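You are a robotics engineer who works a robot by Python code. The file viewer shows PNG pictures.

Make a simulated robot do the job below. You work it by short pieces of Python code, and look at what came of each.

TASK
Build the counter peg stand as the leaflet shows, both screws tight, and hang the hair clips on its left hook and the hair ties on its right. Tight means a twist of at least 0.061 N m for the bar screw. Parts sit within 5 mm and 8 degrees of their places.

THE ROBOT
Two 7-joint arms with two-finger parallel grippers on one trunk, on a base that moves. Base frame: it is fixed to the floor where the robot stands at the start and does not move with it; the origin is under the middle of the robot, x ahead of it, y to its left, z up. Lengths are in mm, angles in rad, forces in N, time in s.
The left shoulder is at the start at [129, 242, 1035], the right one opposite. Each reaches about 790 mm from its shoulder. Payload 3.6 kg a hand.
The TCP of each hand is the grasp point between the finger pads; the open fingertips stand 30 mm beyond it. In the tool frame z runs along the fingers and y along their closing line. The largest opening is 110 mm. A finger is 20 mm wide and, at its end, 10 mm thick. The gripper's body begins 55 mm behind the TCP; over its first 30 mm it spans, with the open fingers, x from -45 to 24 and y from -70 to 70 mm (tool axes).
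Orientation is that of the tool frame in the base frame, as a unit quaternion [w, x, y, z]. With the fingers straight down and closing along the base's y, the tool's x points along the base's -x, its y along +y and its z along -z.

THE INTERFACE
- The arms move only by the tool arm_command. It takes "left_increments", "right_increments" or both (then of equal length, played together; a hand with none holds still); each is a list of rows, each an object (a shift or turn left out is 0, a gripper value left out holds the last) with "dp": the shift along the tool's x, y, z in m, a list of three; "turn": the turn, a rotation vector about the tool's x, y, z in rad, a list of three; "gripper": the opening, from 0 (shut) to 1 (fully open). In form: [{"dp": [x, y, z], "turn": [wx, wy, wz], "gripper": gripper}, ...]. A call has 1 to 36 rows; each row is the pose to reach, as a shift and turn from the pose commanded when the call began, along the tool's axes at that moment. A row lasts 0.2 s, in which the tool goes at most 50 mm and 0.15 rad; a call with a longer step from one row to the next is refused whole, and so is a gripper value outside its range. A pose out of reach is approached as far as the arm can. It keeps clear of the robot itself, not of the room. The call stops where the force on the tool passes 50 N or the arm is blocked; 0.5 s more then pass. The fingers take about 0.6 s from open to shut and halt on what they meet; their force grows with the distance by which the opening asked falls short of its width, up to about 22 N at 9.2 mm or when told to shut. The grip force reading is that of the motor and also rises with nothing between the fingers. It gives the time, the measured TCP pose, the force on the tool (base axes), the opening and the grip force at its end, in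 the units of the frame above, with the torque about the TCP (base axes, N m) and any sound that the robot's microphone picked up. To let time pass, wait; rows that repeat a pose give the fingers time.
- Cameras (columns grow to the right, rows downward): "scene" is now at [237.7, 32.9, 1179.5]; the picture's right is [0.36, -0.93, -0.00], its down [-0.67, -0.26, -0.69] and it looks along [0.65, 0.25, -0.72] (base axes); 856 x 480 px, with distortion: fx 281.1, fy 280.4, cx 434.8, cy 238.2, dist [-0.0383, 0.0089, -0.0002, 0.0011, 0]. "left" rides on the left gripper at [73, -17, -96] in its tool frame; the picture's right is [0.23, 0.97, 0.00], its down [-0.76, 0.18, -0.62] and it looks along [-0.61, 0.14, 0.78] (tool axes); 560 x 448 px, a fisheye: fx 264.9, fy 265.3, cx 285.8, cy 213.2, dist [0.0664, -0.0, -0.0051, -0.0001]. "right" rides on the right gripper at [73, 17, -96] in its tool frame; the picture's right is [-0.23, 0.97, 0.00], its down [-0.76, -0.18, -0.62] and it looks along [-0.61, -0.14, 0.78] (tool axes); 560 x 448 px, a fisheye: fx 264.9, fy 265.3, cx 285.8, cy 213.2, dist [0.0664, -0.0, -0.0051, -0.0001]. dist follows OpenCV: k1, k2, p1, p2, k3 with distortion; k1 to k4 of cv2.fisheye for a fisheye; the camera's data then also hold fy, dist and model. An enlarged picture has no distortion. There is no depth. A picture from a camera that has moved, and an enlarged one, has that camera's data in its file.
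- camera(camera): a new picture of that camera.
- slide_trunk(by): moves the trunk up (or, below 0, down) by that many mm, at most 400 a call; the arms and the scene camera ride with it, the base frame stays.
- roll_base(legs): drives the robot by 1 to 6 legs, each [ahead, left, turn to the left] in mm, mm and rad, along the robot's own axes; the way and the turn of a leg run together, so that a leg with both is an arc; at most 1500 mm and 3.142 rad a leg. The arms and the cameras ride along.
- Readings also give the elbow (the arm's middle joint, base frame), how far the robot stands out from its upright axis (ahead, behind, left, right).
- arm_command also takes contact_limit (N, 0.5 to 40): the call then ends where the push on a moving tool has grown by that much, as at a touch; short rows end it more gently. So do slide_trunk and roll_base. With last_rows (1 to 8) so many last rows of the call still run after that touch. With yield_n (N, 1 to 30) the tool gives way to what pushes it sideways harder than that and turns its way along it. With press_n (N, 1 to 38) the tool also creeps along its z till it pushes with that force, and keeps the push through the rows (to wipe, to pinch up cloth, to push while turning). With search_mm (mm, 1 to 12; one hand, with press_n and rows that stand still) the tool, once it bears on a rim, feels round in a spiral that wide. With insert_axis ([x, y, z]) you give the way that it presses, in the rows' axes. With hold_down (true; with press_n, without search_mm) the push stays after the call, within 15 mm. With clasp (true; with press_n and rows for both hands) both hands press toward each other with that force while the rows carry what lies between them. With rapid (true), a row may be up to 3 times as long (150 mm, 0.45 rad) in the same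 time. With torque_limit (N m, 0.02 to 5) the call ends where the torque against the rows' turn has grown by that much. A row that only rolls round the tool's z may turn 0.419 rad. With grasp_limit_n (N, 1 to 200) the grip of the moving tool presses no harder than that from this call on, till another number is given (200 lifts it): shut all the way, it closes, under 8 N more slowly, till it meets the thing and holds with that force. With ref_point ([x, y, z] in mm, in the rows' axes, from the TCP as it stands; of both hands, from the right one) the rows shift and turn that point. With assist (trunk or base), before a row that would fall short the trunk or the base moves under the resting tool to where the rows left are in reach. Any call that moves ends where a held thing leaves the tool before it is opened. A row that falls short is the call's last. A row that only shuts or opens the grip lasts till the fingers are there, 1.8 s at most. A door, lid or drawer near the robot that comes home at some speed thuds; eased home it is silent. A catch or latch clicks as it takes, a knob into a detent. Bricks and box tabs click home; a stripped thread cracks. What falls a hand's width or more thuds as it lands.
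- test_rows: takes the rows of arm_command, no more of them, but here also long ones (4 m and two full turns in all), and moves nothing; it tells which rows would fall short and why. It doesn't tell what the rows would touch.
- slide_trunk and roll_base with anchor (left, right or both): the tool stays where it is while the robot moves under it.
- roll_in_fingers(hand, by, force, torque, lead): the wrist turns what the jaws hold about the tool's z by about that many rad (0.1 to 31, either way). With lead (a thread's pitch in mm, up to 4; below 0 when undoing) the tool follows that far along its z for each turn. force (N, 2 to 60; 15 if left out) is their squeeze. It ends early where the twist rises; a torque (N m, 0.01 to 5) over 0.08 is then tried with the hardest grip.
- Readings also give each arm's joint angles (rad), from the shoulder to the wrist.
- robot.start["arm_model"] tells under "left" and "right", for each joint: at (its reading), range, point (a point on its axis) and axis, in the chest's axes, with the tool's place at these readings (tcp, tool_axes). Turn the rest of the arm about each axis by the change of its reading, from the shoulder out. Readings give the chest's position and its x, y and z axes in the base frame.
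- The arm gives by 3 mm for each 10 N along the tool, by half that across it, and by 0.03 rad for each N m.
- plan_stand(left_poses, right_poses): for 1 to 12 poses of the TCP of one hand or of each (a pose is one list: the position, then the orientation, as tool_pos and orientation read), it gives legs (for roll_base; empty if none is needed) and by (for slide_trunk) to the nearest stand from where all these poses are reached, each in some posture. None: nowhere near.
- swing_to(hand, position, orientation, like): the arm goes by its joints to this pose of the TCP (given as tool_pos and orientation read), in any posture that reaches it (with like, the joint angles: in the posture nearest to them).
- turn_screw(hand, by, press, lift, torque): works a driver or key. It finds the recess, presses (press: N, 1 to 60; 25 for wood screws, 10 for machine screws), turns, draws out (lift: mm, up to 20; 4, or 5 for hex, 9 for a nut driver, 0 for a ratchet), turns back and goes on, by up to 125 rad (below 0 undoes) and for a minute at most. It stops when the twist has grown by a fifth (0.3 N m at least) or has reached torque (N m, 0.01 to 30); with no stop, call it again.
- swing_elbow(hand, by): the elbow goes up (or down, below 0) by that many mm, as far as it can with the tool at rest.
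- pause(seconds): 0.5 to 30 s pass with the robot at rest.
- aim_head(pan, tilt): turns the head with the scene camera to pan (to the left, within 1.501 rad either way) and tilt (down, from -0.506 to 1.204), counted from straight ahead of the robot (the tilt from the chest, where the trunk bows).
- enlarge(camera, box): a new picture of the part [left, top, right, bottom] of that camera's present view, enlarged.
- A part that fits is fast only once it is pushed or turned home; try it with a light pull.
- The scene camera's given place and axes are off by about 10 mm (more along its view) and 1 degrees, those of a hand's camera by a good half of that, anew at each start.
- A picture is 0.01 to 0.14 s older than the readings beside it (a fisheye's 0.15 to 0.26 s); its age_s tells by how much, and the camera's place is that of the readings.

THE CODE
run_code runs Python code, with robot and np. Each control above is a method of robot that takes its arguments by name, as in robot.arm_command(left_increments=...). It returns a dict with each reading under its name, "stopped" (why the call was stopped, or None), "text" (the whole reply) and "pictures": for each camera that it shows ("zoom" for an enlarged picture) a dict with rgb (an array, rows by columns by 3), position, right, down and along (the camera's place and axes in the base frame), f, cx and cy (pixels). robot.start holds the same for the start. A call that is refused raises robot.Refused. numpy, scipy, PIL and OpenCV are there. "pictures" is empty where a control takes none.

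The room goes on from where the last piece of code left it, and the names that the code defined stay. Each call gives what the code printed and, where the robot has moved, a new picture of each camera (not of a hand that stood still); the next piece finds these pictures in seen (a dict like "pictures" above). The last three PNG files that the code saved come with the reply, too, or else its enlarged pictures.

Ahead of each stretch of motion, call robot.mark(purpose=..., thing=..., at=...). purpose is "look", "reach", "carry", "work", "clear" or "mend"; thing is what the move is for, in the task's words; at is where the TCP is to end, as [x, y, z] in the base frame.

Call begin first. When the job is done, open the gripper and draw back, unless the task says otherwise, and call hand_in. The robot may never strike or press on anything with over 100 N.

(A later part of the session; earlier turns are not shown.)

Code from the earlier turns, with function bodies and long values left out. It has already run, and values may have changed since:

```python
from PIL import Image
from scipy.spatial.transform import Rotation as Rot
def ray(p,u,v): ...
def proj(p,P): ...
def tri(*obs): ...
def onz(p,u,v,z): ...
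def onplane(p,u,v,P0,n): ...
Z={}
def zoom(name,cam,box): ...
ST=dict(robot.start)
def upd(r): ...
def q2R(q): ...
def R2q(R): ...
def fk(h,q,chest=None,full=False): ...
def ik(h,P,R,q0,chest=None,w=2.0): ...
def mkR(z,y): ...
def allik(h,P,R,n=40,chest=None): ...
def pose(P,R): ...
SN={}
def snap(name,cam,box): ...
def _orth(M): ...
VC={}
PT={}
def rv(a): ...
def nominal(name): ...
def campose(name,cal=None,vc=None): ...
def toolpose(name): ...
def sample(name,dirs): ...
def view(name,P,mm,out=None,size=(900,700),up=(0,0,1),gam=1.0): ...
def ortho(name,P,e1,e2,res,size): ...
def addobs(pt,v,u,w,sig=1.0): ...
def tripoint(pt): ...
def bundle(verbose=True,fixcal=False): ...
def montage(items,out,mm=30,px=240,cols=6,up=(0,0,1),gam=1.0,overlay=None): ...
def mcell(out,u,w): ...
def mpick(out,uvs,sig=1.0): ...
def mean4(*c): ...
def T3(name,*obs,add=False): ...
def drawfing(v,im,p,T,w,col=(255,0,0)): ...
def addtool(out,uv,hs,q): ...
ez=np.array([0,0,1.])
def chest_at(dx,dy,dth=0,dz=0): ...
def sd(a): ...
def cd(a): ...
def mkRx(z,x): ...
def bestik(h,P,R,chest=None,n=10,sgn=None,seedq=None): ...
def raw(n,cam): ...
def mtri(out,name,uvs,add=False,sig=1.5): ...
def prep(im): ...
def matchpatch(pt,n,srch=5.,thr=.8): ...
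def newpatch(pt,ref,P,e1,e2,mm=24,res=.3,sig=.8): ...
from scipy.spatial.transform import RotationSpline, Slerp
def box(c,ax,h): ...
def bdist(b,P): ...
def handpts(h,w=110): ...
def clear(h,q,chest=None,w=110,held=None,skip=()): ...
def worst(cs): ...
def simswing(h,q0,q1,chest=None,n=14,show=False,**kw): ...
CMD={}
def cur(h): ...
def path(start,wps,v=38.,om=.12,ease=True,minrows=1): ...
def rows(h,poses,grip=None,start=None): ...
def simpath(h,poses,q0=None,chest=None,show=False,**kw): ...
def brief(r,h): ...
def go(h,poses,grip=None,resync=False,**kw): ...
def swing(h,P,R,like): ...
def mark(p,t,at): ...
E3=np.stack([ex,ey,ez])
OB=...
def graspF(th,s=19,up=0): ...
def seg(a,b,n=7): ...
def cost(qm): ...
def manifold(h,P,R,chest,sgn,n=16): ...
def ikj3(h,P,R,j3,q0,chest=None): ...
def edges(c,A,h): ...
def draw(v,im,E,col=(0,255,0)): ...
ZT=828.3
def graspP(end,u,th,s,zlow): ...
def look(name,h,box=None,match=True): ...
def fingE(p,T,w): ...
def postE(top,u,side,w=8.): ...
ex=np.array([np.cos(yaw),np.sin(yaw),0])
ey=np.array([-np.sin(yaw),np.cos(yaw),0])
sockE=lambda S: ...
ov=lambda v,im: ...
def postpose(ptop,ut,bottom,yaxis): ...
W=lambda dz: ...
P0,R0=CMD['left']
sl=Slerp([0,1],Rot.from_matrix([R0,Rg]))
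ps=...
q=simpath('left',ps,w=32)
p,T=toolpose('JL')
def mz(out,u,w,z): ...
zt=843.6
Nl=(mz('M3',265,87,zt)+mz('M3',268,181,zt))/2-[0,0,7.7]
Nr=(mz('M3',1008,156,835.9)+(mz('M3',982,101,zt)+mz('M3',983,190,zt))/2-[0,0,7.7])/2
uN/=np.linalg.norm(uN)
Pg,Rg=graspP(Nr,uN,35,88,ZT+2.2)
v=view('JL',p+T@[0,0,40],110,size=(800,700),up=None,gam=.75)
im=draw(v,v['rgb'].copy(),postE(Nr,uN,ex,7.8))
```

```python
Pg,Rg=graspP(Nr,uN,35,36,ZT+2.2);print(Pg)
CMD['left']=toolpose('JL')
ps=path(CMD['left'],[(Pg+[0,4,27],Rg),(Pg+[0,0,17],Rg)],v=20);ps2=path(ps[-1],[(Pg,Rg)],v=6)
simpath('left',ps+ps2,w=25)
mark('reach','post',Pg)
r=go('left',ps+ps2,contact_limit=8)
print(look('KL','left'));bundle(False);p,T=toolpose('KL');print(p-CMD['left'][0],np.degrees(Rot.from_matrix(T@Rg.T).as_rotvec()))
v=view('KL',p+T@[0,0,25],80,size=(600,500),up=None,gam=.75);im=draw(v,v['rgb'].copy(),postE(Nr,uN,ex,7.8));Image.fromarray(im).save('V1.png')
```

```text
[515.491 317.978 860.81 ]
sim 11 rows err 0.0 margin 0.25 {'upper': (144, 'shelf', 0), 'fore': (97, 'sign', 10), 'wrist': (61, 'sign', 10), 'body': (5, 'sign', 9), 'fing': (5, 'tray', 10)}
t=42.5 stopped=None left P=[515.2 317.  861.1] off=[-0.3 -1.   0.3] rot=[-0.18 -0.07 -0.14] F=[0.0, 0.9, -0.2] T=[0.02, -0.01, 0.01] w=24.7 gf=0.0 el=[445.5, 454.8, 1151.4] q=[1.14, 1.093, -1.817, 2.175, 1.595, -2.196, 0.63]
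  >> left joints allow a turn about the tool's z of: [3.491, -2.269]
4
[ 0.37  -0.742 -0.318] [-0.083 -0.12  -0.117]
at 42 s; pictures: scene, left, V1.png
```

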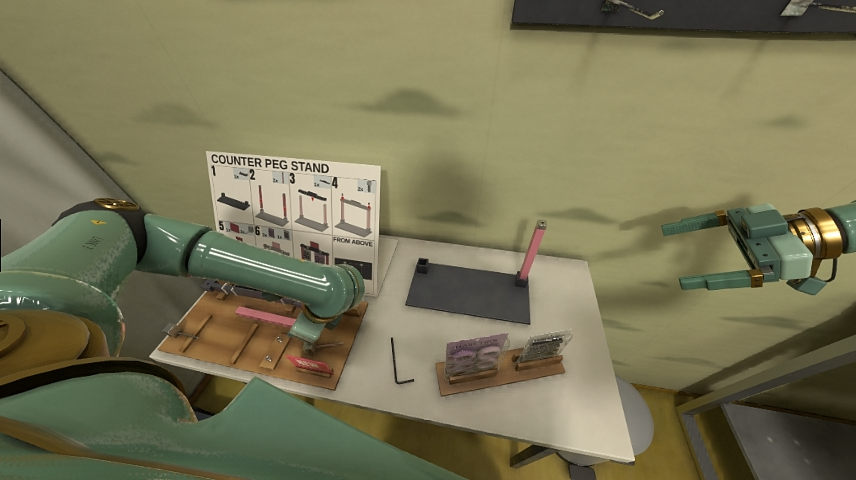

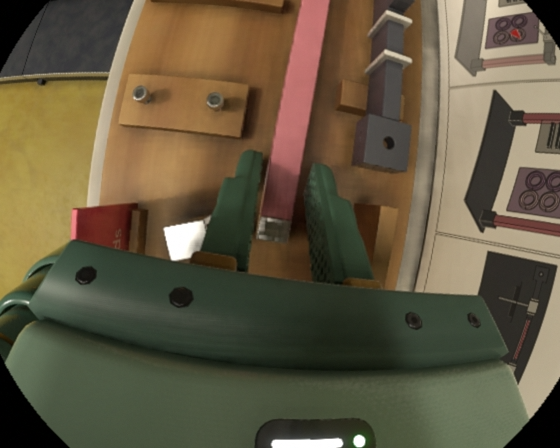

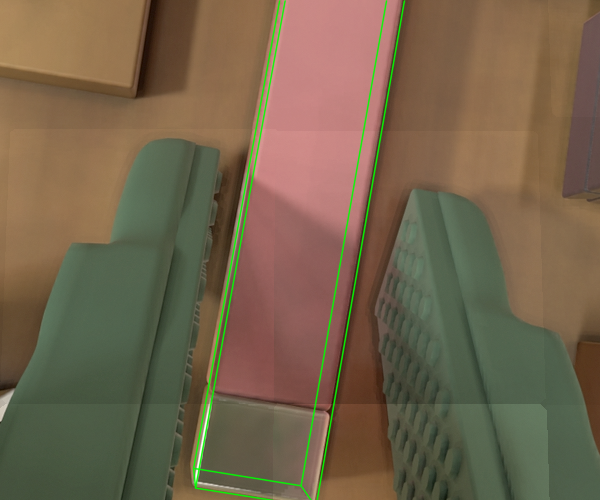

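```python
r=go('left',[CMD['left']],grip=0)
ptop=T.T@(Nr-p);ptop[1]=0;ut=T.T@uN;ut[1]=0;ut/=np.linalg.norm(ut);ut=ut-0.012*np.array([ut[2],0,-ut[0]]);ut/=np.linalg.norm(ut);print(ptop,ut)
Ph,Rh=postpose(ptop,ut,PT['sockL']+[0,0,14],ey);print(Ph,Rh[:,2])
CMD['left']=(p,T);sl=Slerp([0,1],Rot.from_matrix([T,Rh]))
held=[ptop+s*ut+[a,b,0] for s in np.linspace(0,200,11) for a in(-9,9) for b in(-8,8)]
ps=path(CMD['left'],[(p+[0,-2,60],T),([560,225,1020],sl(.33).as_matrix()),([650,150,1075],sl(.75).as_matrix()),(Ph+[-12,2,20],sl(.98).as_matrix()),(Ph,Rh)],v=32,om=.11)
q=simpath('left',ps[3:],w=16,held=held,show=True);simpath('left',path(ps[-1],[(Ph-[0,0,44],Rh)],v=20),q0=q,w=16)
print(robot.test_rows(left_increments=rows('left',ps))['text'][:400]);Image.new('RGB',(8,8)).save('x.png')
```

```text
t=43.0 stopped=None left P=[514.7 316.8 861.6] off=[-0.8 -1.2  0.8] rot=[-0.18 -0.07 -0.14] F=[0.1, -0.4, -0.1] T=[0.0, -0.02, 0.0] w=15.3 gf=22.6 el=[445.5, 454.8, 1151.4] q=[1.14, 1.093, -1.819, 2.178, 1.597, -2.199, 0.632]
  >> left joints allow a turn about the tool's z of: [3.491, -2.269]
[-28.866   0.      9.842] [0.813 0.    0.582]
[ 706.282  128.256 1053.609] [ 0.811  0.061 -0.582]
   [518. 308. 944.] [ 1.36  1.21 -1.79  2.39  1.87 -2.34  0.8 ] [ 437.  475. 1192.] 0.0
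   [523. 296. 962.] [ 1.41  1.22 -1.75  2.42  1.91 -2.32  0.87] [ 437.  476. 1200.] 0.0
   [530. 280. 978.] [ 1.46  1.21 -1.72  2.45  1.95 -2.3   0.95] [ 442.  474. 1206.] 0.0
   [539. 262. 993.] [ 1.5   1.18 -1.69  2.46  1.98 -2.27  1.03] [ 450.  469. 1212.] 0.0
   [ 548.  245. 1005.] [ 1.53  1.15 -1.66  2.46  1.99 -2.24  1.11] [ 459.  464. 1216.] 0.0
   [ 557.  230. 1016.] [ 1.56  1.13 -1.64  2.47  1.98 -2.21  1.18] [ 465.  459. 1220.] 0.0
   [ 565.  219. 1026.] [ 1.57  1.12 -1.61  2.47  1.96 -2.17  1.25] [ 468.  457. 1222.] 0.0
   [ 575.  208. 1035.] [ 1.58  1.1  -1.58  2.47  1.93 -2.14  1.31] [ 472.  454. 1225.] 0.0
   [ 585.  197. 1044.] [ 1.59  1.09 -1.56  2.46  1.89 -2.1   1.37] [ 475.  452. 1226.] 0.0
   [ 596.  187. 1053.] [ 1.59  1.07 -1.54  2.46  1.84 -2.08  1.44] [ 479.  448. 1228.] 0.0
   [ 608.  178. 1060.] [ 1.6   1.05 -1.52  2.45  1.79 -2.05  1.51] [ 484.  445. 1228.] 0.0
   [ 620.  169. 1067.] [ 1.59  1.04 -1.5   2.44  1.73 -2.03  1.58] [ 488.  441. 1227.] 0.0
   [ 631.  162. 1071.] [ 1.58  1.02 -1.49  2.43  1.66 -2.01  1.66] [ 492.  437. 1225.] 0.0
   [ 642.  155. 1074.] [ 1.56  1.   -1.49  2.42  1.58 -1.99  1.74] [ 496.  433. 1221.] 0.0
   [ 652.  149. 1075.] [ 1.54  0.98 -1.49  2.41  1.49 -1.98  1.82] [ 499.  429. 1216.] 0.0
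   [ 662.  143. 1075.] [ 1.51  0.96 -1.49  2.4   1.4  -1.98  1.91] [ 502.  425. 1210.] 0.0
   [ 670.  139. 1075.] [ 1.49  0.94 -1.49  2.4   1.31 -1.98  2.01] [ 505.  421. 1204.] 0.0
   [ 680.  135. 1074.] [ 1.46  0.92 -1.5   2.38  1.22 -1.99  2.11] [ 509.  416. 1197.] 0.0
   [ 690.  131. 1074.] [ 1.43  0.9  -1.5   2.36  1.14 -2.    2.2 ] [ 512.  410. 1190.] 0.0
   [ 701.  129. 1063.] [ 1.4   0.88 -1.51  2.31  1.04 -1.97  2.23] [ 514.  405. 1181.] 0.0
   [ 706.  128. 1054.] [ 1.37  0.87 -1.53  2.29  0.99 -1.95  2.24] [ 514.  403. 1176.] 0.0
sim 21 rows err 0.0 margin 0.04 {'upper': (174, 'shelf', 0), 'fore': (166, 'ties', 20), 'wrist': (136, 'sign', 0), 'body': (79, 'sign', 0), 'fing': (55, 'bar', 0), 'held': (8, 'sockL', 20)}
sim 5 rows err 0.0 margin 0.23 {'upper': (186, 'leaf', 4), 'fore': (129, 'ties', 4), 'wrist': (129, 'ties', 4), 'body': (78, 'leaf', 4), 'fing': (69, 'leaf', 4)}
every row is in reach
at 43 s; pictures: scene, left, x.png
```

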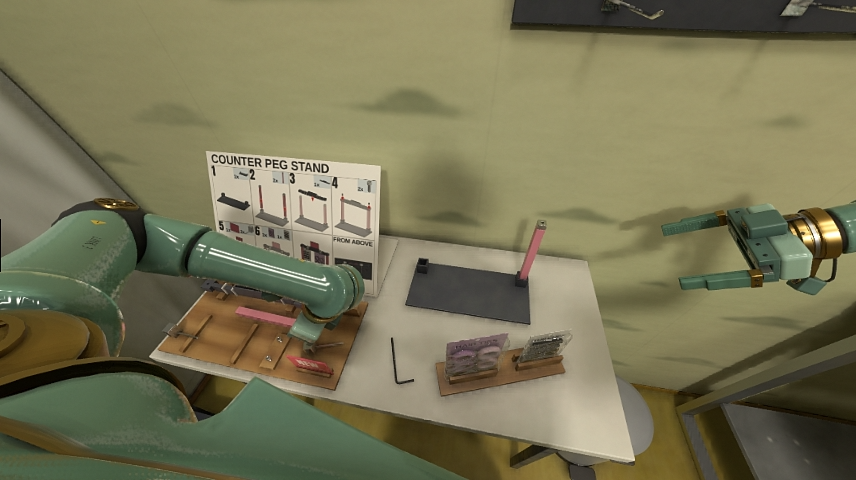

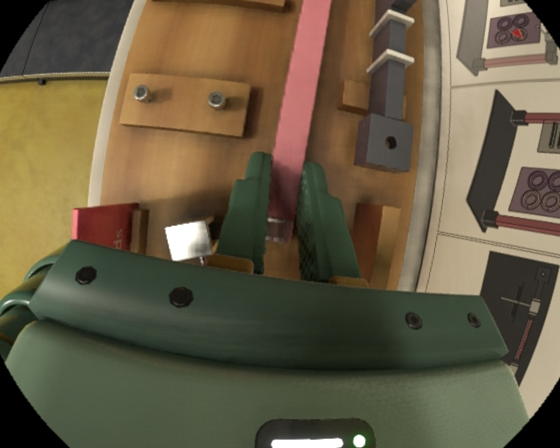

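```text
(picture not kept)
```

```python
ps=path(CMD['left'],[(p+[0,-2,55],T),([590,205,1010],sl(.33).as_matrix()),([672,138,1068],sl(.75).as_matrix()),(Ph+[-6,1,18],sl(.98).as_matrix()),(Ph,Rh)],v=32,om=.11)
q=simpath('left',ps[3:-4],w=16,held=held)
mark('carry','post',Ph-[0,0,44])
r=go('left',ps)
def same(name,ref):
    SN[name]['nom']=nominal(ref);VC[name]=VC[ref].copy()
snap('L','scene',[360,130,640,320]);snap('LL','left',[200,0,420,250]);snap('LR','right',[200,0,340,260]);same('LR','DR')
p,T=toolpose('LL');print(p-Ph)
ov=lambda v,im:(draw(v,im,postE(p+T@ptop,T@ut,T[:,1],7.7)),draw(v,im,sockE(PT['sockL']),(255,255,0)))
montage([('foot',n,PT['sockL']+[0,0,8]) for n in('L','LR')]+[('top',n,p+T@ptop) for n in('L','LR')],'M3',mm=60,px=460,cols=2,overlay=ov,gam=.7)
```

```text
sim 17 rows err 0.0 margin 0.12 {'upper': (174, 'shelf', 0), 'fore': (173, 'ties', 0), 'wrist': (134, 'sign', 0), 'body': (76, 'sign', 0), 'fing': (53, 'bar', 0), 'held': (21, 'leaf', 14)}
t=48.3 stopped=None left P=[ 706.5  128.5 1053.6] off=[ 0.2  0.2 -0. ] rot=[-0.    0.24 -0.27] F=[-0.8, 0.5, -2.1] T=[-0.01, 0.02, -0.02] w=15.3 gf=22.3 el=[511.5, 405.3, 1168.9] q=[1.346, 0.871, -1.494, 2.292, 0.988, -1.957, 2.224]
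  >> left joints allow a turn about the tool's z of: [5.76, -2.094]
[ 0.5    0.539 -0.252]
at 48 s; pictures: scene, left, M3.png
```

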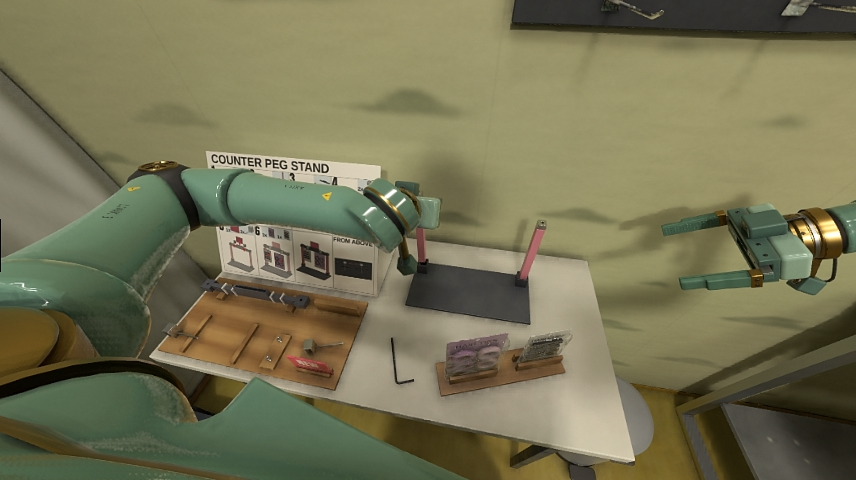

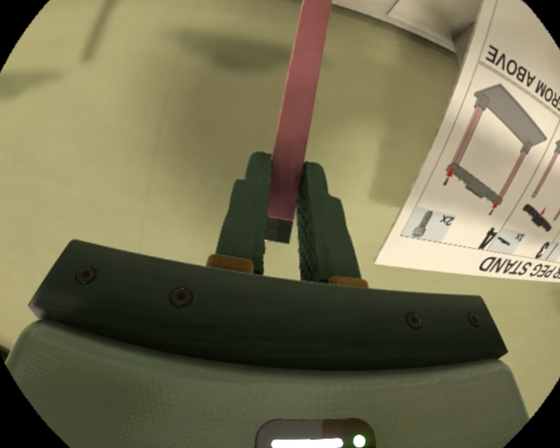

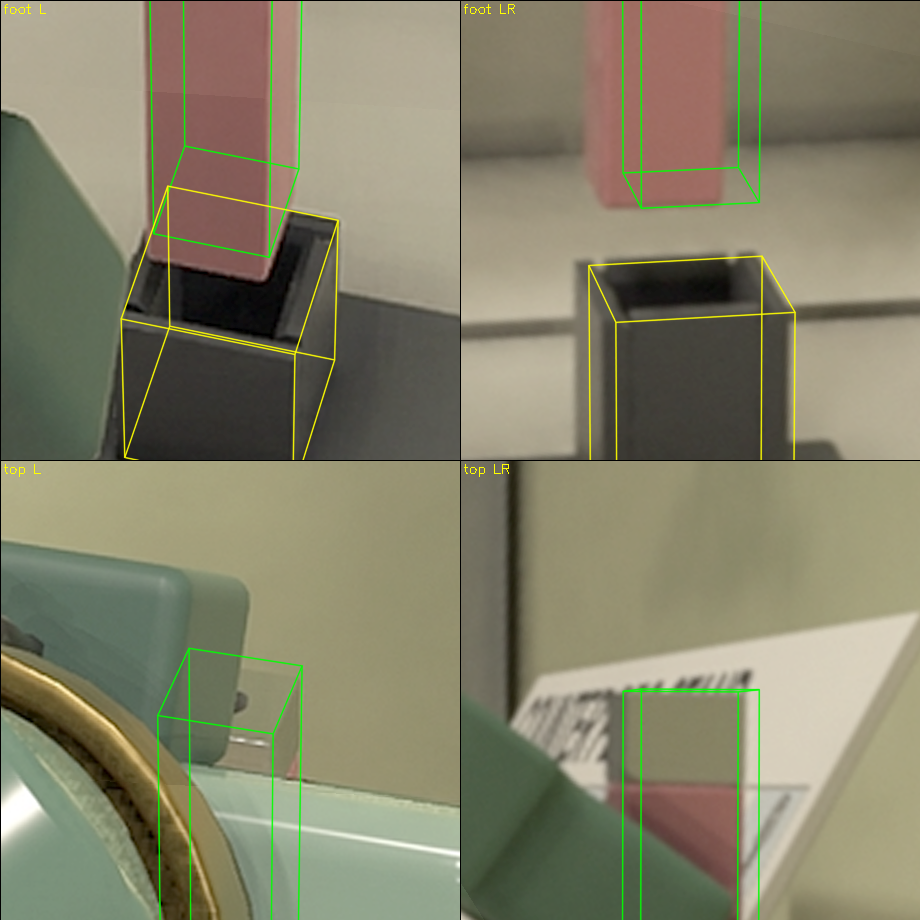

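```python
def delta(out,mm,offs):
    m=Z[out];A=[];b=[]
    for i,du,dv in offs:
        v=m['vs'][i][1];k=mm/m['px']
        if du is not None: A.append(v['right']);b.append(du*k)
        if dv is not None: A.append(v['down']);b.append(dv*k)
    A=np.array(A);b=np.array(b);x=np.linalg.lstsq(A,b,rcond=.05)[0];print('delta',x.round(2),'res',(A@x-b).round(2));return x
df=delta('M3',60,[(0,-5,22),(1,-25,7)])
foot=p+T@(ptop+200*ut)+df;top=p+T@ptop+[-.25,-.2,-1];print(foot-PT['sockL'],top-PT['sockL'])
ptop=T.T@(top-p);ut=T.T@(foot-top);ut/=np.linalg.norm(ut)
CMD['left']=(p,T);W=lambda dz:postpose(ptop,ut,PT['sockL']+[0,0,dz],ey)
ps=[W(z) for z in(9,5,2,-1,-4,-8,-13,-18,-23,-27,-30,-32,-34)]
r=go('left',ps,contact_limit=6)
P_,R_=cur('left');print('foot',P_+R_@(ptop+200*ut)-PT['sockL'])
snap('I','scene',[360,130,640,320]);snap('IR','right',[200,0,340,260]);same('IR','DR');p,T=P_,R_
montage([('foot',n,PT['sockL']+[0,0,0]) for n in('I','IR')],'M3',mm=70,px=400,cols=2,overlay=ov,gam=.7)
```

```text
delta [-3.27 -0.42 -0.68] res [-0.01  0.06  0.04 -0.04]
[-3.217  0.125 13.005] [  0.298   0.268 212.688]
t=51.6 stopped=stopped in row 13 (left hand): the force on the tool changed by as much as was asked; the commanded pose now lies on the row's line, as far along as the tool got left P=[ 705.2  128.3 1008.8] off=[-1.6 -0.2  2.6] rot=[-0.18 -0.33  0.29] F=[0.6, 1.4, 2.1] T=[0.04, -0.07, 0.0] w=15.3 gf=21.8 el=[505.8, 401.3, 1148.6] q=[1.244, 0.852, -1.545, 2.238, 0.803, -1.892, 2.241]
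  >> left joints allow a turn about the tool's z of: [5.76, -2.269] | stopped in row 13 (left hand): the force on the tool changed by as much as was asked; the commanded pose now lies on the row's line, as far along as the tool got
foot [ -0.542  -0.616 -31.301]
at 52 s; pictures: scene, left, M3.png
```

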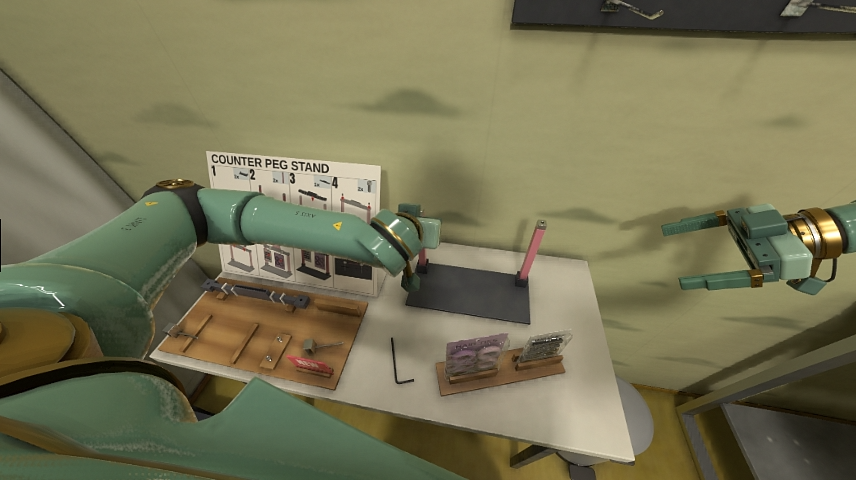

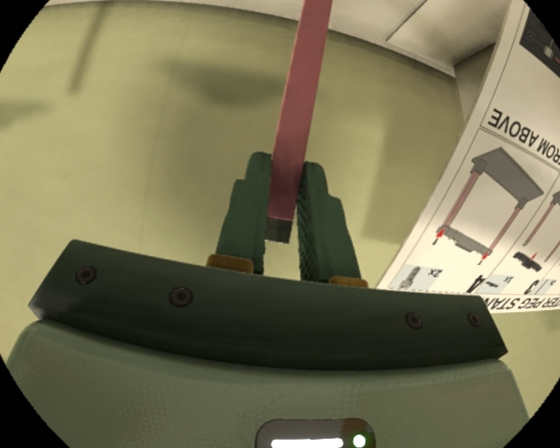

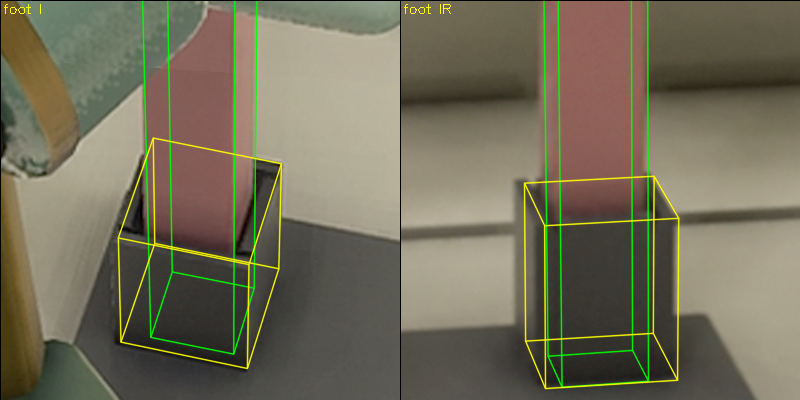

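```python
snap('I2','scene',[150,250,400,400]);SN['I']['tiles']+=SN['I2']['tiles']
Bc=(PT['holeL']+PT['holeR'])/2;by=PT['holeL']-PT['holeR'];by/=np.linalg.norm(by);bx=np.cross(by,ez);bx/=np.linalg.norm(bx)
montage([('chR',n,Bc-45*by) for n in('B','AL','CL')]+[('endR',n,Bc-112*by-[0,0,8]) for n in('I','AL','CL')],'M3',mm=75,px=470,cols=3,gam=.65)
```

```text
at 52 s; pictures: M3.png
```

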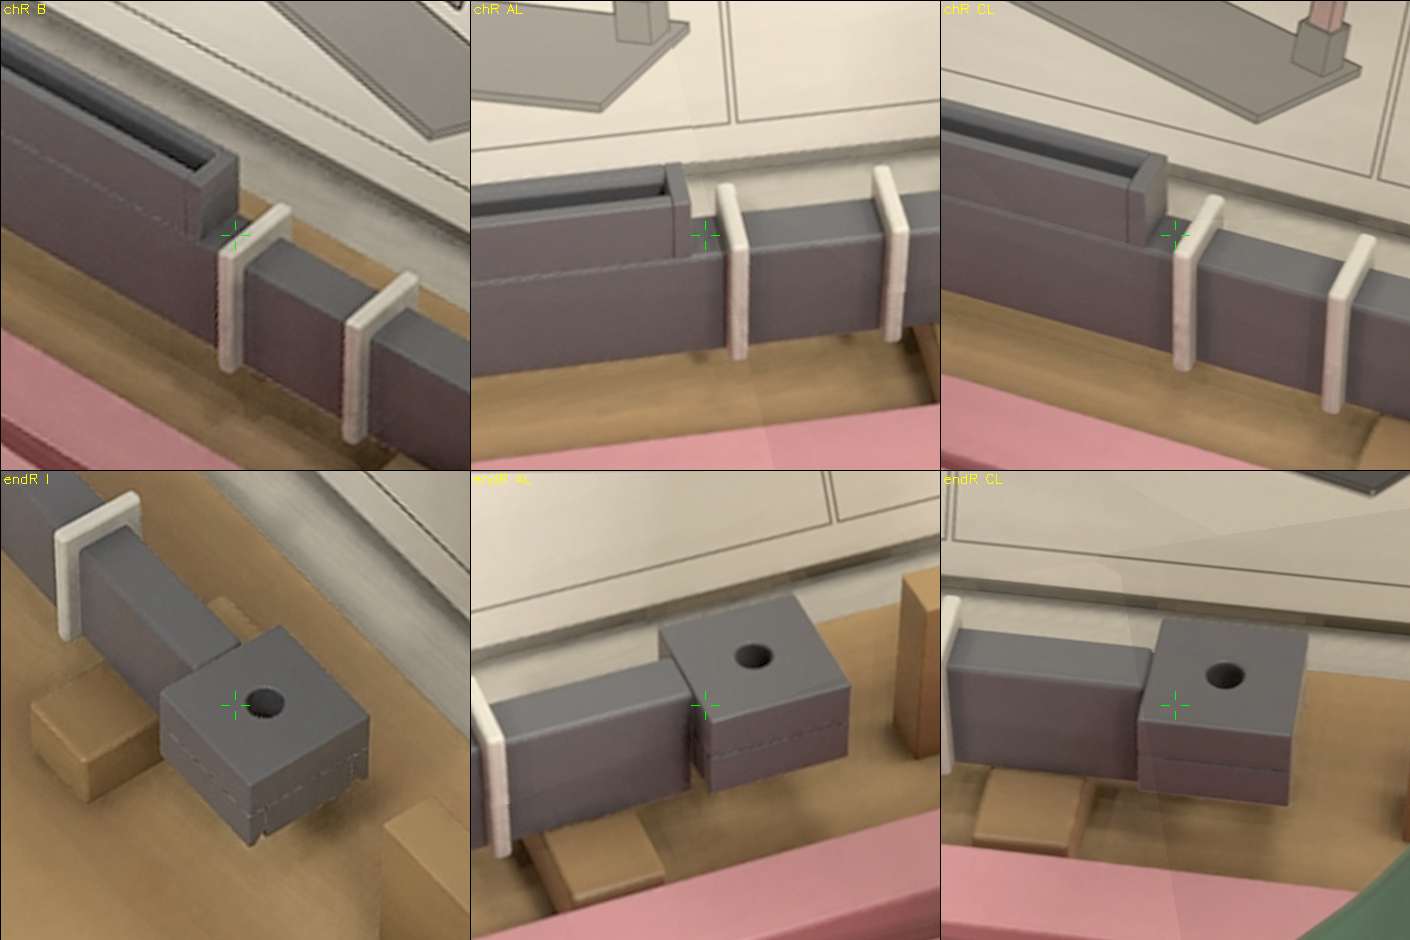

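```python
BA=np.stack([bx,by,ez])
def inb(name,uvs):
    ob=[]
    for u,w in uvs:
        lab,v,a,b=mcell('M3',u,w);ob.append((v,a,b))
    P,e=tri(*ob);print(name,(BA@(P-Bc)).round(1),e)
inb('ch front top',[(200,190),(690,199),(1145,186)]);inb('ch back top',[(238,155),(682,162),(1166,156)]);inb('ch front bot',[(202,239),(691,256),(1144,246)])
inb('rib1 ftop',[(232,258),(739,246),(1185,254)]);inb('rib1 btop',[(286,207),(725,185),(1215,199)]);inb('rib1 fbot',[(231,371),(738,358),(1183,369)]);inb('rib2 ftop',[(357,326),(899,229),(1338,297)])
inb('end FL top',[(161,691),(709,717),(1140,719)]);inb('end FR top',[(251,783),(850,686),(1291,736)]);inb('end BR top',[(369,716),(793,594),(1308,634)]);inb('end FR bot',[(251,846),(848,754),(1288,806)]);inb('end FR seam',[(251,814),(849,720),(1290,771)])
inb('body front top',[(82,554),(504,737),(950,666)]);inb('body front bot',[(690,788),(1138,779)])
```

```text
ch front top [ -4.7 -42.   12.2] [0.9, 0.3, 0.6]
ch back top [  4.2 -42.   12.3] [0.1, 0.1, 0.2]
ch front bot [ -4.7 -41.9   0.5] [0.2, 0.2, 0.2]
rib1 ftop [ -6.2 -49.4   2.3] [0.3, 0.2, 0.2]
rib1 btop [  7.2 -49.4   3.5] [0.2, 0.2, 0.4]
rib1 fbot [ -6.5 -49.3 -22.5] [0.2, 0.1, 0.3]
rib2 ftop [ -6.7 -74.9   2.7] [0.2, 0.1, 0.3]
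end FL top [ -11.7 -108.3    0.2] [0.1, 0.4, 0.4]
end FR top [ -11.7 -131.6   -0.2] [0.5, 0.2, 0.3]
end BR top [  11.4 -131.8   -0.1] [0.1, 0.1, 0.2]
end FR bot [ -11.8 -131.9  -15.4] [0.3, 0.2, 0.4]
end FR seam [ -11.7 -131.8   -7.7] [0.4, 0.1, 0.3]
body front top [ -4.9 -77.2   0.5] [0.2, 0.5, 0.4]
body front bot [  -6.5 -107.   -19.1] [0.1, 0.1]
at 52 s; pictures: none, as the robot has not moved
```

```python
OB['postL']=box(PT['sockL']+[0,0,70],E3,[8,8,100])
Rg=mkRx(-ez,by);Pg=Bc+[0,0,15];print(Pg)
P0,R0=CMD['left'];sl=Slerp([0,1],Rot.from_matrix([R0,Rg]))
ps=path(CMD['left'],[(P0-45*R0[:,2],R0),([590,260,1010],sl(.4).as_matrix()),([550,430,960],sl(.9).as_matrix()),(Pg+[0,0,42],Rg)],v=40,om=.12)
q=simpath('left',ps,w=32);print(worst([clear('left',ik('left',Pg,Rg,q)[0],w=25)]),q)
print(robot.test_rows(left_increments=rows('left',ps))['text'][:400])
mark('clear','post',P0-45*R0[:,2])
r=go('left',[CMD['left']],grip=34)
mark('reach','bar',Pg)
r=go('left',ps,grip=np.interp(np.arange(len(ps)),[0,len(ps)-8,len(ps)-3],[34,34,24]))
print(look('ML','left'));bundle(False);p,T=toolpose('ML');print(p-CMD['left'][0],np.degrees(Rot.from_matrix(T@Rg.T).as_rotvec()))
def barE(c,A):
    A=np.array(A);E=edges(c+A.T@[0,0,6],A,np.array([4.7,42,6]))+edges(c+A.T@[0,0,-10],A,np.array([5,108,10]))
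    for s in(-1,1):
        E+=edges(c+A.T@[0,120*s,-7.7],A,np.array([11.7,11.7,7.7]))
        for y in(49.4,74.9): E+=edges(c+A.T@[0,y*s,-9.5],A,np.array([7,1.5,12.5]))
    return E
snap('M','scene',[380,180,600,320]);snap('MR','right',[200,0,340,260]);same('MR','DR')
v=view('ML',Bc,130,size=(700,700),up=None,gam=.7);Image.fromarray(draw(v,v['rgb'].copy(),barE(Bc,BA))).save('V1.png')
ov=lambda v,im:(draw(v,im,postE(PT['sockL']+[0,0,170],-ez,ex,7.7)+postE(PT['sockR']+[0,0,170],-ez,ex,7.7)))
montage([(k,n,PT[k]+[0,0,166]) for n in('M','MR') for k in('sockL','sockR')],'M3',mm=40,px=350,cols=4,overlay=ov,gam=.8)
```

```text
[549.473 478.134 876.228]
sim 19 rows err 25.2 margin 0.02 {'upper': (120, 'shelf', 11), 'fore': (127, 'shelf', 18), 'wrist': (99, 'postL', 0), 'body': (61, 'leaf', 18), 'fing': (8, 'postL', 0)}
{'upper': (144, 'shelf', 0), 'fore': (113, 'leaf', 0), 'wrist': (88, 'bar', 0), 'body': (41, 'leaf', 0), 'fing': (0, 'bar', 0)} [ 2.226  1.814 -2.437  1.863  1.803 -1.547 -0.786]
left hand would fall short: row 4, 5, 6, 7, 8, 9, 10, 11, 12, 13, 14 (row 4: joint 4 at its end (1 is at the shoulder); short by 3.0 mm and 0.017 rad; another posture of the arm reaches the last pose; with assist the robot looks for a place from which the rows are in reach)
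t=52.1 stopped=None left P=[ 706.6  127.2 1008.7] off=[ 1.4 -1.1 -0.1] rot=[0.04 0.26 0.15] F=[-0.2, -0.1, -0.3] T=[0.03, 0.03, 0.0] w=34.5 gf=0.0 el=[505.5, 401.6, 1145.1] q=[1.244, 0.85, -1.546, 2.236, 0.801, -1.892, 2.241]
  >> left joints allow a turn about the tool's z of: [5.76, -2.269]
t=53.4 stopped=None left P=[ 639.   143.5 1032.9] off=[  89.5 -334.6  114.7] rot=[-35.2  -40.93  73.01] F=[-0.2, 0.5, -0.7] T=[0.0, 0.01, -0.01] w=34.5 gf=0.1 el=[481.9, 437.7, 1167.5] q=[1.276, 1.007, -1.532, 2.512, 0.956, -1.934, 2.117]
  >> left hand out of reach, approached as far as the arm can: row 4 (row 4: joint 4 at its end (1 is at the shoulder); short by 3.0 mm and 0.017 rad) | left joints allow a turn about the tool's z of: [5.585, -2.269]
13
[  89.52  -333.985  113.816] [-35.378 -40.917  73.369]
at 53 s; pictures: scene, left, V1.png, M3.png
```

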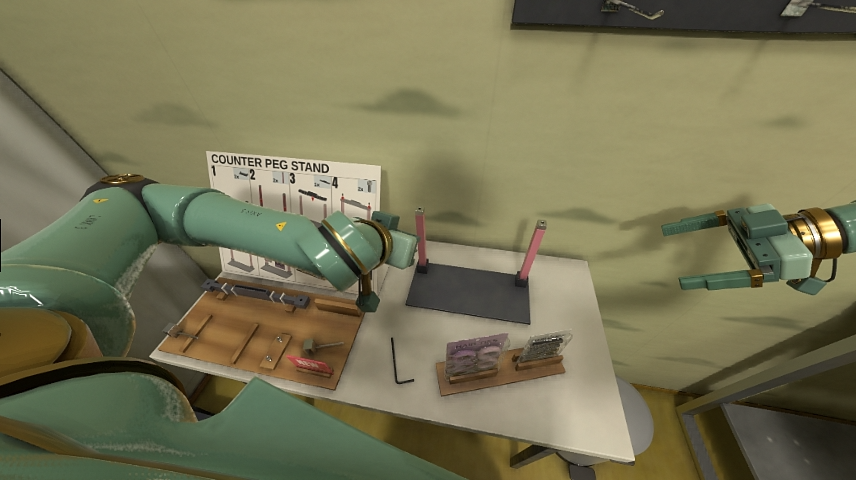

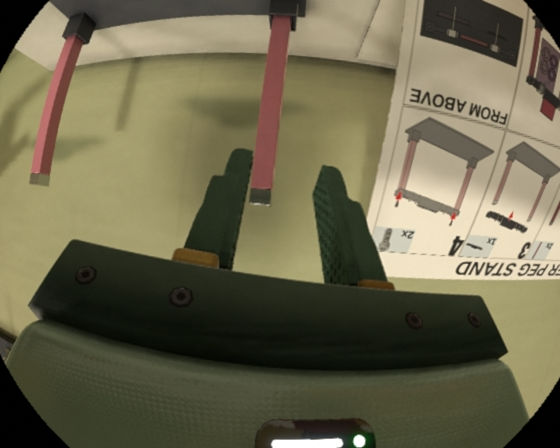

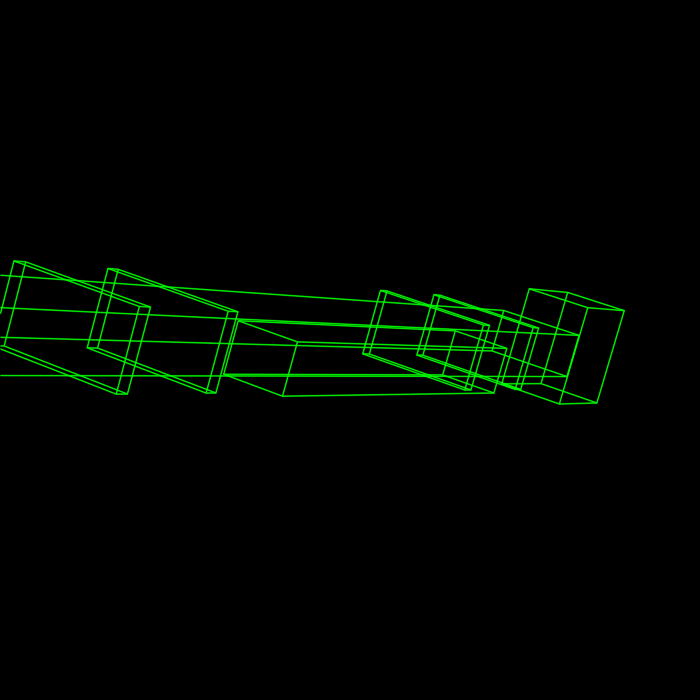

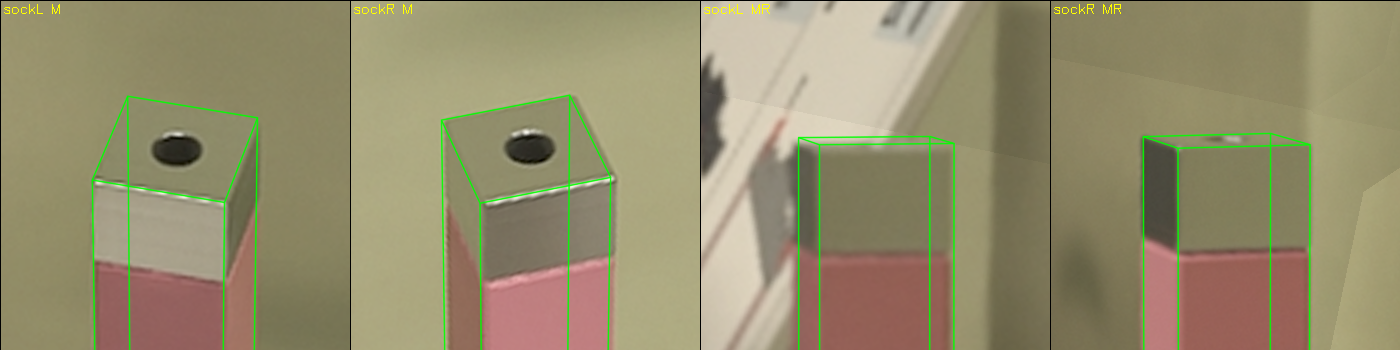

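```python
def go(h,poses,grip=None,resync=False,check=True,**kw):
    R_=rows(h,poses,grip)
    if check and len(poses)>2:
        t=robot.test_rows(**{h+'_increments':R_})['text']
        if 'every row is in reach' not in t: raise RuntimeError(t)
    r=robot.arm_command(**{h+'_increments':R_},**kw);CMD[h]=poses[-1];brief(r,h)
    if r['stopped'] or resync or 'out of reach' in r['text']: CMD[h]=cur(h)
    return r
for k,uv in(('topL',(176,149)),('topR',(530,148))):
    lab,v,a,b=mcell('M3',*uv);addobs(k,v,a,b)
snap('ML2','left',[0,0,130,220]);SN['ML']['tiles']+=SN['ML2']['tiles']
CMD['left']=toolpose('ML');P0,R0=CMD['left'];sl=Slerp([0,1],Rot.from_matrix([R0,Rg]))
ps=path(CMD['left'],[([630,175,1015],sl(.35).as_matrix()),([600,290,985],sl(.75).as_matrix()),([556,440,950],sl(.97).as_matrix()),(Pg+[0,0,42],Rg)],v=40,om=.13)
q=simpath('left',ps,w=32);print(q)
print(robot.test_rows(left_increments=rows('left',ps))['text'][:400])
montage([(k,'ML',PT[k]+[0,0,166]) for k in('sockL','sockR')]+[(k,'ML',PT[k]) for k in('sockL','sockR')],'M3',mm=40,px=350,cols=4,overlay=lambda v,im:(ov(v,im),draw(v,im,sockE(PT['sockL'])+sockE(PT['sockR']),(255,255,0))),gam=.7)
```

```text
sim 17 rows err 3.9 margin 0.02 {'upper': (155, 'shelf', 16), 'fore': (133, 'leaf', 16), 'wrist': (109, 'leaf', 16), 'body': (61, 'leaf', 16), 'fing': (21, 'bar', 16)}
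[ 1.829  1.743 -2.135  1.864  1.819 -1.403 -0.818]
every row is in reach
at 53 s; pictures: scene, M3.png
```

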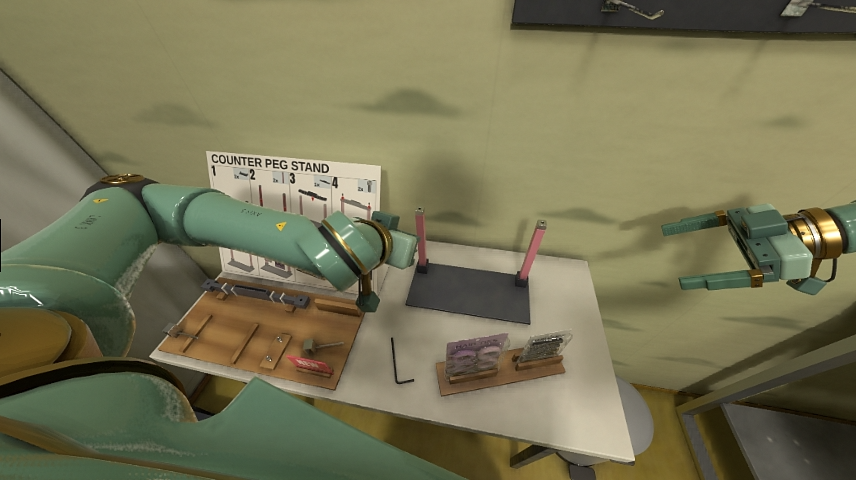

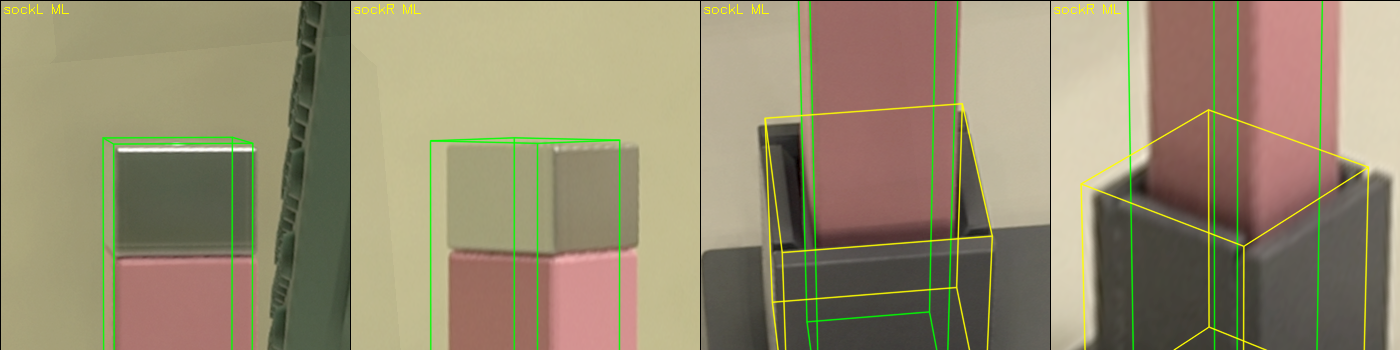

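```python
for k,uv in(('topL',(178,145)),('topR',(543,145)),('sockL',(873,185)),('sockR',(1240,183))):
    lab,v,a,b=mcell('M3',*uv);addobs(k,v,a,b,1.5)
mark('reach','bar',Pg)
r=go('left',ps,grip=np.interp(np.arange(len(ps)),[0,len(ps)-8,len(ps)-3],[34,34,24]))
print(look('NL','left'));bundle();p,T=toolpose('NL');print(p-CMD['left'][0],np.degrees(Rot.from_matrix(T@Rg.T).as_rotvec()))
print([(k,PT[k].round(1)) for k in('topL','topR','sockL','sockR','holeL','holeR')])
Bc=(PT['holeL']+PT['holeR'])/2
v=view('NL',Bc+[0,0,0],150,size=(800,800),up=None,gam=.7);Image.fromarray(draw(v,v['rgb'].copy(),barE(Bc,BA))).save('V1.png')
```

```text
t=57.1 stopped=None left P=[549.8 479.6 920. ] off=[0.3 1.5 1.8] rot=[-0.01  0.16 -0.06] F=[0.4, 0.1, 0.4] T=[-0.02, 0.0, -0.01] w=24.7 gf=0.0 el=[295.1, 522.8, 1239.3] q=[1.246, 1.723, -1.616, 1.874, 1.852, -1.302, -0.845]
  >> left joints allow a turn about the tool's z of: [2.094, -3.84]
7
cost 191.2 obs 324 median 0.09 pt sd [0.47 0.39 0.47]
scene [ 0.02 -0.45  0.18] [  0.3   8.4 -16.7] +- [0.07 0.07 0.07] [0.6 0.7 0.6]
left [-0.04 -0.1   0.45] [1.  0.4 7. ] +- [0.05 0.05 0.05] [0.2 0.2 0.3]
right [ 0.56 -0.4   0.53] [-0.7  3.6 -7.6] +- [0.07 0.07 0.07] [0.3 0.3 0.4]
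worst [('sockR', 'DR', 1.1), ('trayFR', 'B', 1.1), ('sockR', 'ML', 0.8), ('F_rf', 'AR', 0.7), ('F_rb', 'AR', 0.7), ('trayFR', 'BL', 0.6)]
[1.072 0.16  0.809] [-0.083  0.109 -0.048]
[('topL', array([ 730.3,  130.3, 1026.8])), ('topR', array([ 747.8, -108.9, 1026.5])), ('sockL', array([730.9, 130.6, 857. ])), ('sockR', array([ 748.7, -108.4,  856.7])), ('holeL', array([540.3, 597.9, 861.6])), ('holeR', array([558.2, 358.8, 861.3]))]
at 57 s; pictures: scene, left, V1.png
```

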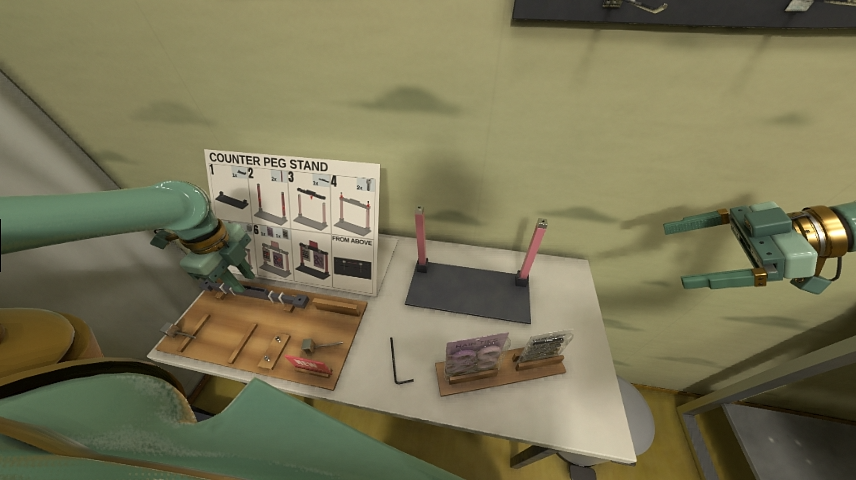

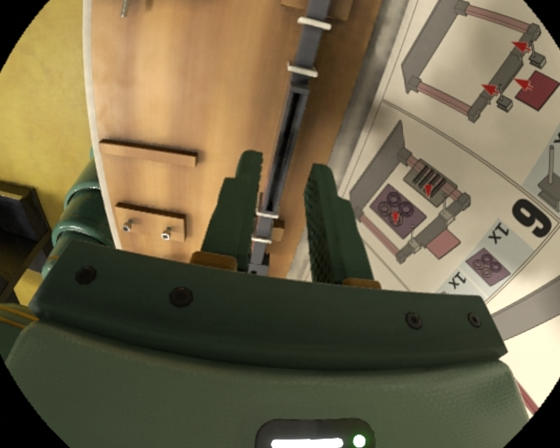

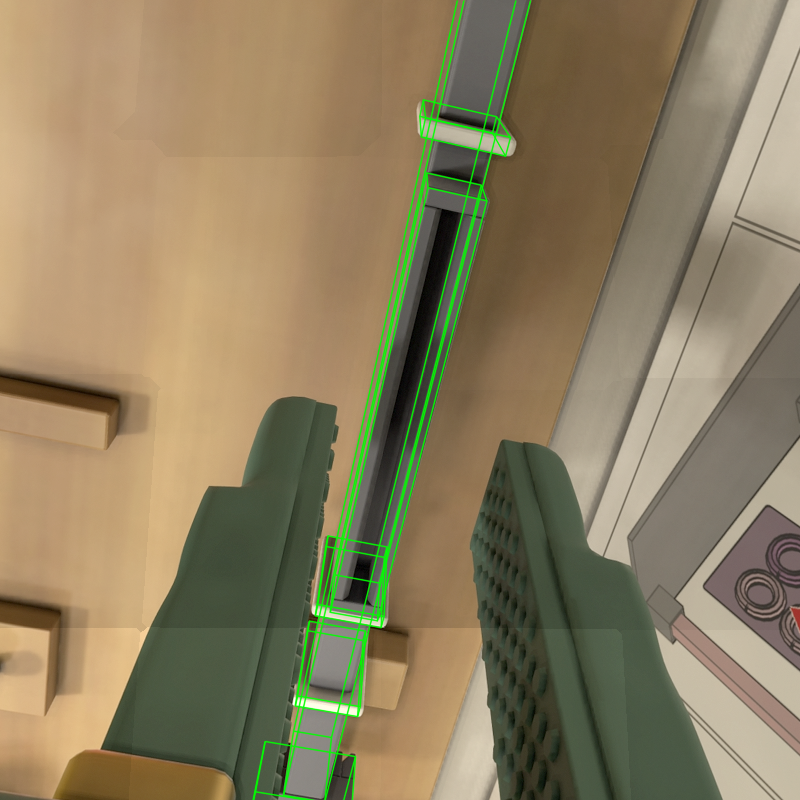

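```python
Pg=Bc+[0,0,15];CMD['left']=(p,T)
r=go('left',path(CMD['left'],[(Pg,Rg)],v=9),contact_limit=8)
assert not r['stopped']
r=go('left',[CMD['left']],grip=0)
print(look('OL','left'));bundle(False);p,T=toolpose('OL');print(p-Pg,np.degrees(Rot.from_matrix(T@Rg.T).as_rotvec()))
bt=T.T@(Bc-p);print(bt);bt[1]=0;BAt=np.array([[0,1,0],[1,0,0],[0,0,-1.]]);print(BA@T)
Sc=(PT['topL']+PT['topR'])/2;sy=PT['topL']-PT['topR'];sy[2]=0;sy/=np.linalg.norm(sy);SA=np.stack([np.cross(sy,ez),sy,ez])
def barpose(c,A=None):
    A=SA if A is None else A;R=A.T@BAt;return np.array(c)-R@bt,R
Ph,Rh=barpose(Sc+[0,0,15.5+8]);print(Ph)
held=[bt+BAt.T@[a,y,z] for y in np.linspace(-132,132,23) for a in(-12,12) for z in(-16,0)]
CMD['left']=(p,T)
ps=path(CMD['left'],[(p+[0,0,50],T),([580,300,1030],Rh),([655,70,1095],Rh),(Ph+[-12,2,22],Rh),(Ph,Rh)],v=36)
simpath('left',ps[2:],w=10,held=held);Image.new('RGB',(8,8)).save('x.png')
```

```text
t=59.3 stopped=None left P=[549.2 478.5 876.2] off=[-0.1  0.2 -0.3] rot=[ 0.16  0.01 -0.06] F=[-0.5, -0.1, -0.5] T=[-0.01, -0.01, 0.04] w=24.7 gf=0.1 el=[313.2, 520.2, 1231.0] q=[1.183, 1.655, -1.681, 1.808, 1.768, -1.148, -0.878]
  >> left joints allow a turn about the tool's z of: [2.094, -3.84]
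t=59.9 stopped=None left P=[549.2 478.4 876. ] off=[-0.1  0.1 -0.5] rot=[ 0.09 -0.24 -0.14] F=[0.5, 0.4, 0.1] T=[-0.04, -0.01, -0.01] w=9.8 gf=21.3 el=[315.1, 522.7, 1230.6] q=[1.182, 1.656, -1.682, 1.813, 1.758, -1.138, -0.876]
  >> left joints allow a turn about the tool's z of: [2.094, -3.84]
3
[-0.049  0.428 -0.469] [ 0.196 -0.296 -0.105]
[-0.474 -0.061 14.529]
[[ 0.002  1.     0.005]
 [ 1.    -0.002  0.002]
 [ 0.003  0.005 -1.   ]]
[ 738.928   11.21  1064.779]
sim 18 rows err 0.0 margin 0.27 {'upper': (161, 'leaf', 17), 'fore': (60, 'wall', 17), 'wrist': (65, 'wall', 17), 'body': (45, 'wall', 17), 'fing': (50, 'bar', 0), 'held': (7, 'postR', 17)}
at 60 s; pictures: scene, left, x.png
```

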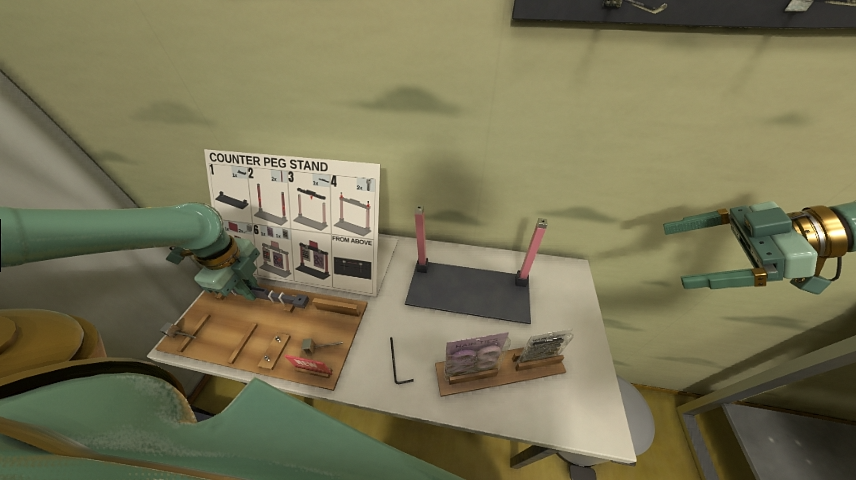

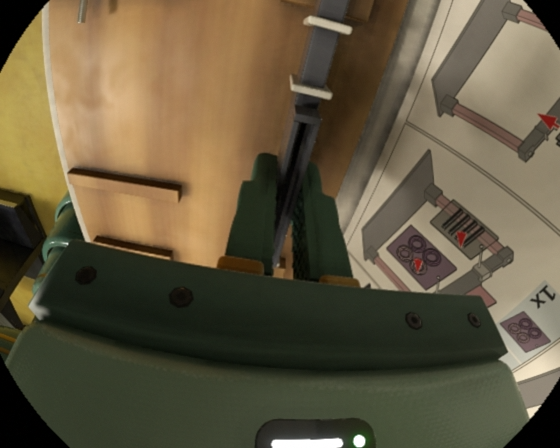

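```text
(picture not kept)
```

```python
mark('carry','bar',Ph-[0,0,15.5])
r=go('left',ps)
snap('P','scene',[360,150,600,300]);snap('PL','left',[200,0,420,250]);snap('PR','right',[200,80,340,260])
p,T=toolpose('PL');print(p-Ph,np.degrees(Rot.from_matrix(T@Rh.T).as_rotvec()))
tops=lambda: postE(PT['topL'],-ez,SA[0],7.5)+postE(PT['topR'],-ez,SA[0],7.5)
def ends(c,A): return edges(c+A.T@[0,120,-7.7],A,np.array([11.7,11.7,7.7]))+edges(c+A.T@[0,-120,-7.7],A,np.array([11.7,11.7,7.7]))
ov=lambda v,im:(draw(v,im,ends(p+T@bt,BAt@T.T)),draw(v,im,tops(),(255,255,0)))
montage([(k,n,PT[k]+[0,0,6]) for n in('P','PR') for k in('topL','topR')],'M3',mm=55,px=500,cols=2,overlay=ov,gam=.75)
```

```text
t=64.4 stopped=None left P=[ 741.2   11.4 1065.1] off=[2.3 0.2 0.3] rot=[ 0.    0.   -0.05] F=[0.9, 0.3, -2.4] T=[0.0, 0.0, 0.0] w=9.9 gf=21.9 el=[588.3, 252.7, 1219.5] q=[1.606, 0.347, -1.389, 1.347, 2.196, -2.114, 0.335]
  >> left joints allow a turn about the tool's z of: [3.665, -3.316]
[ 1.536 -0.147 -0.42 ] [-0.022  0.046  0.056]
at 64 s; pictures: scene, left, M3.png
```

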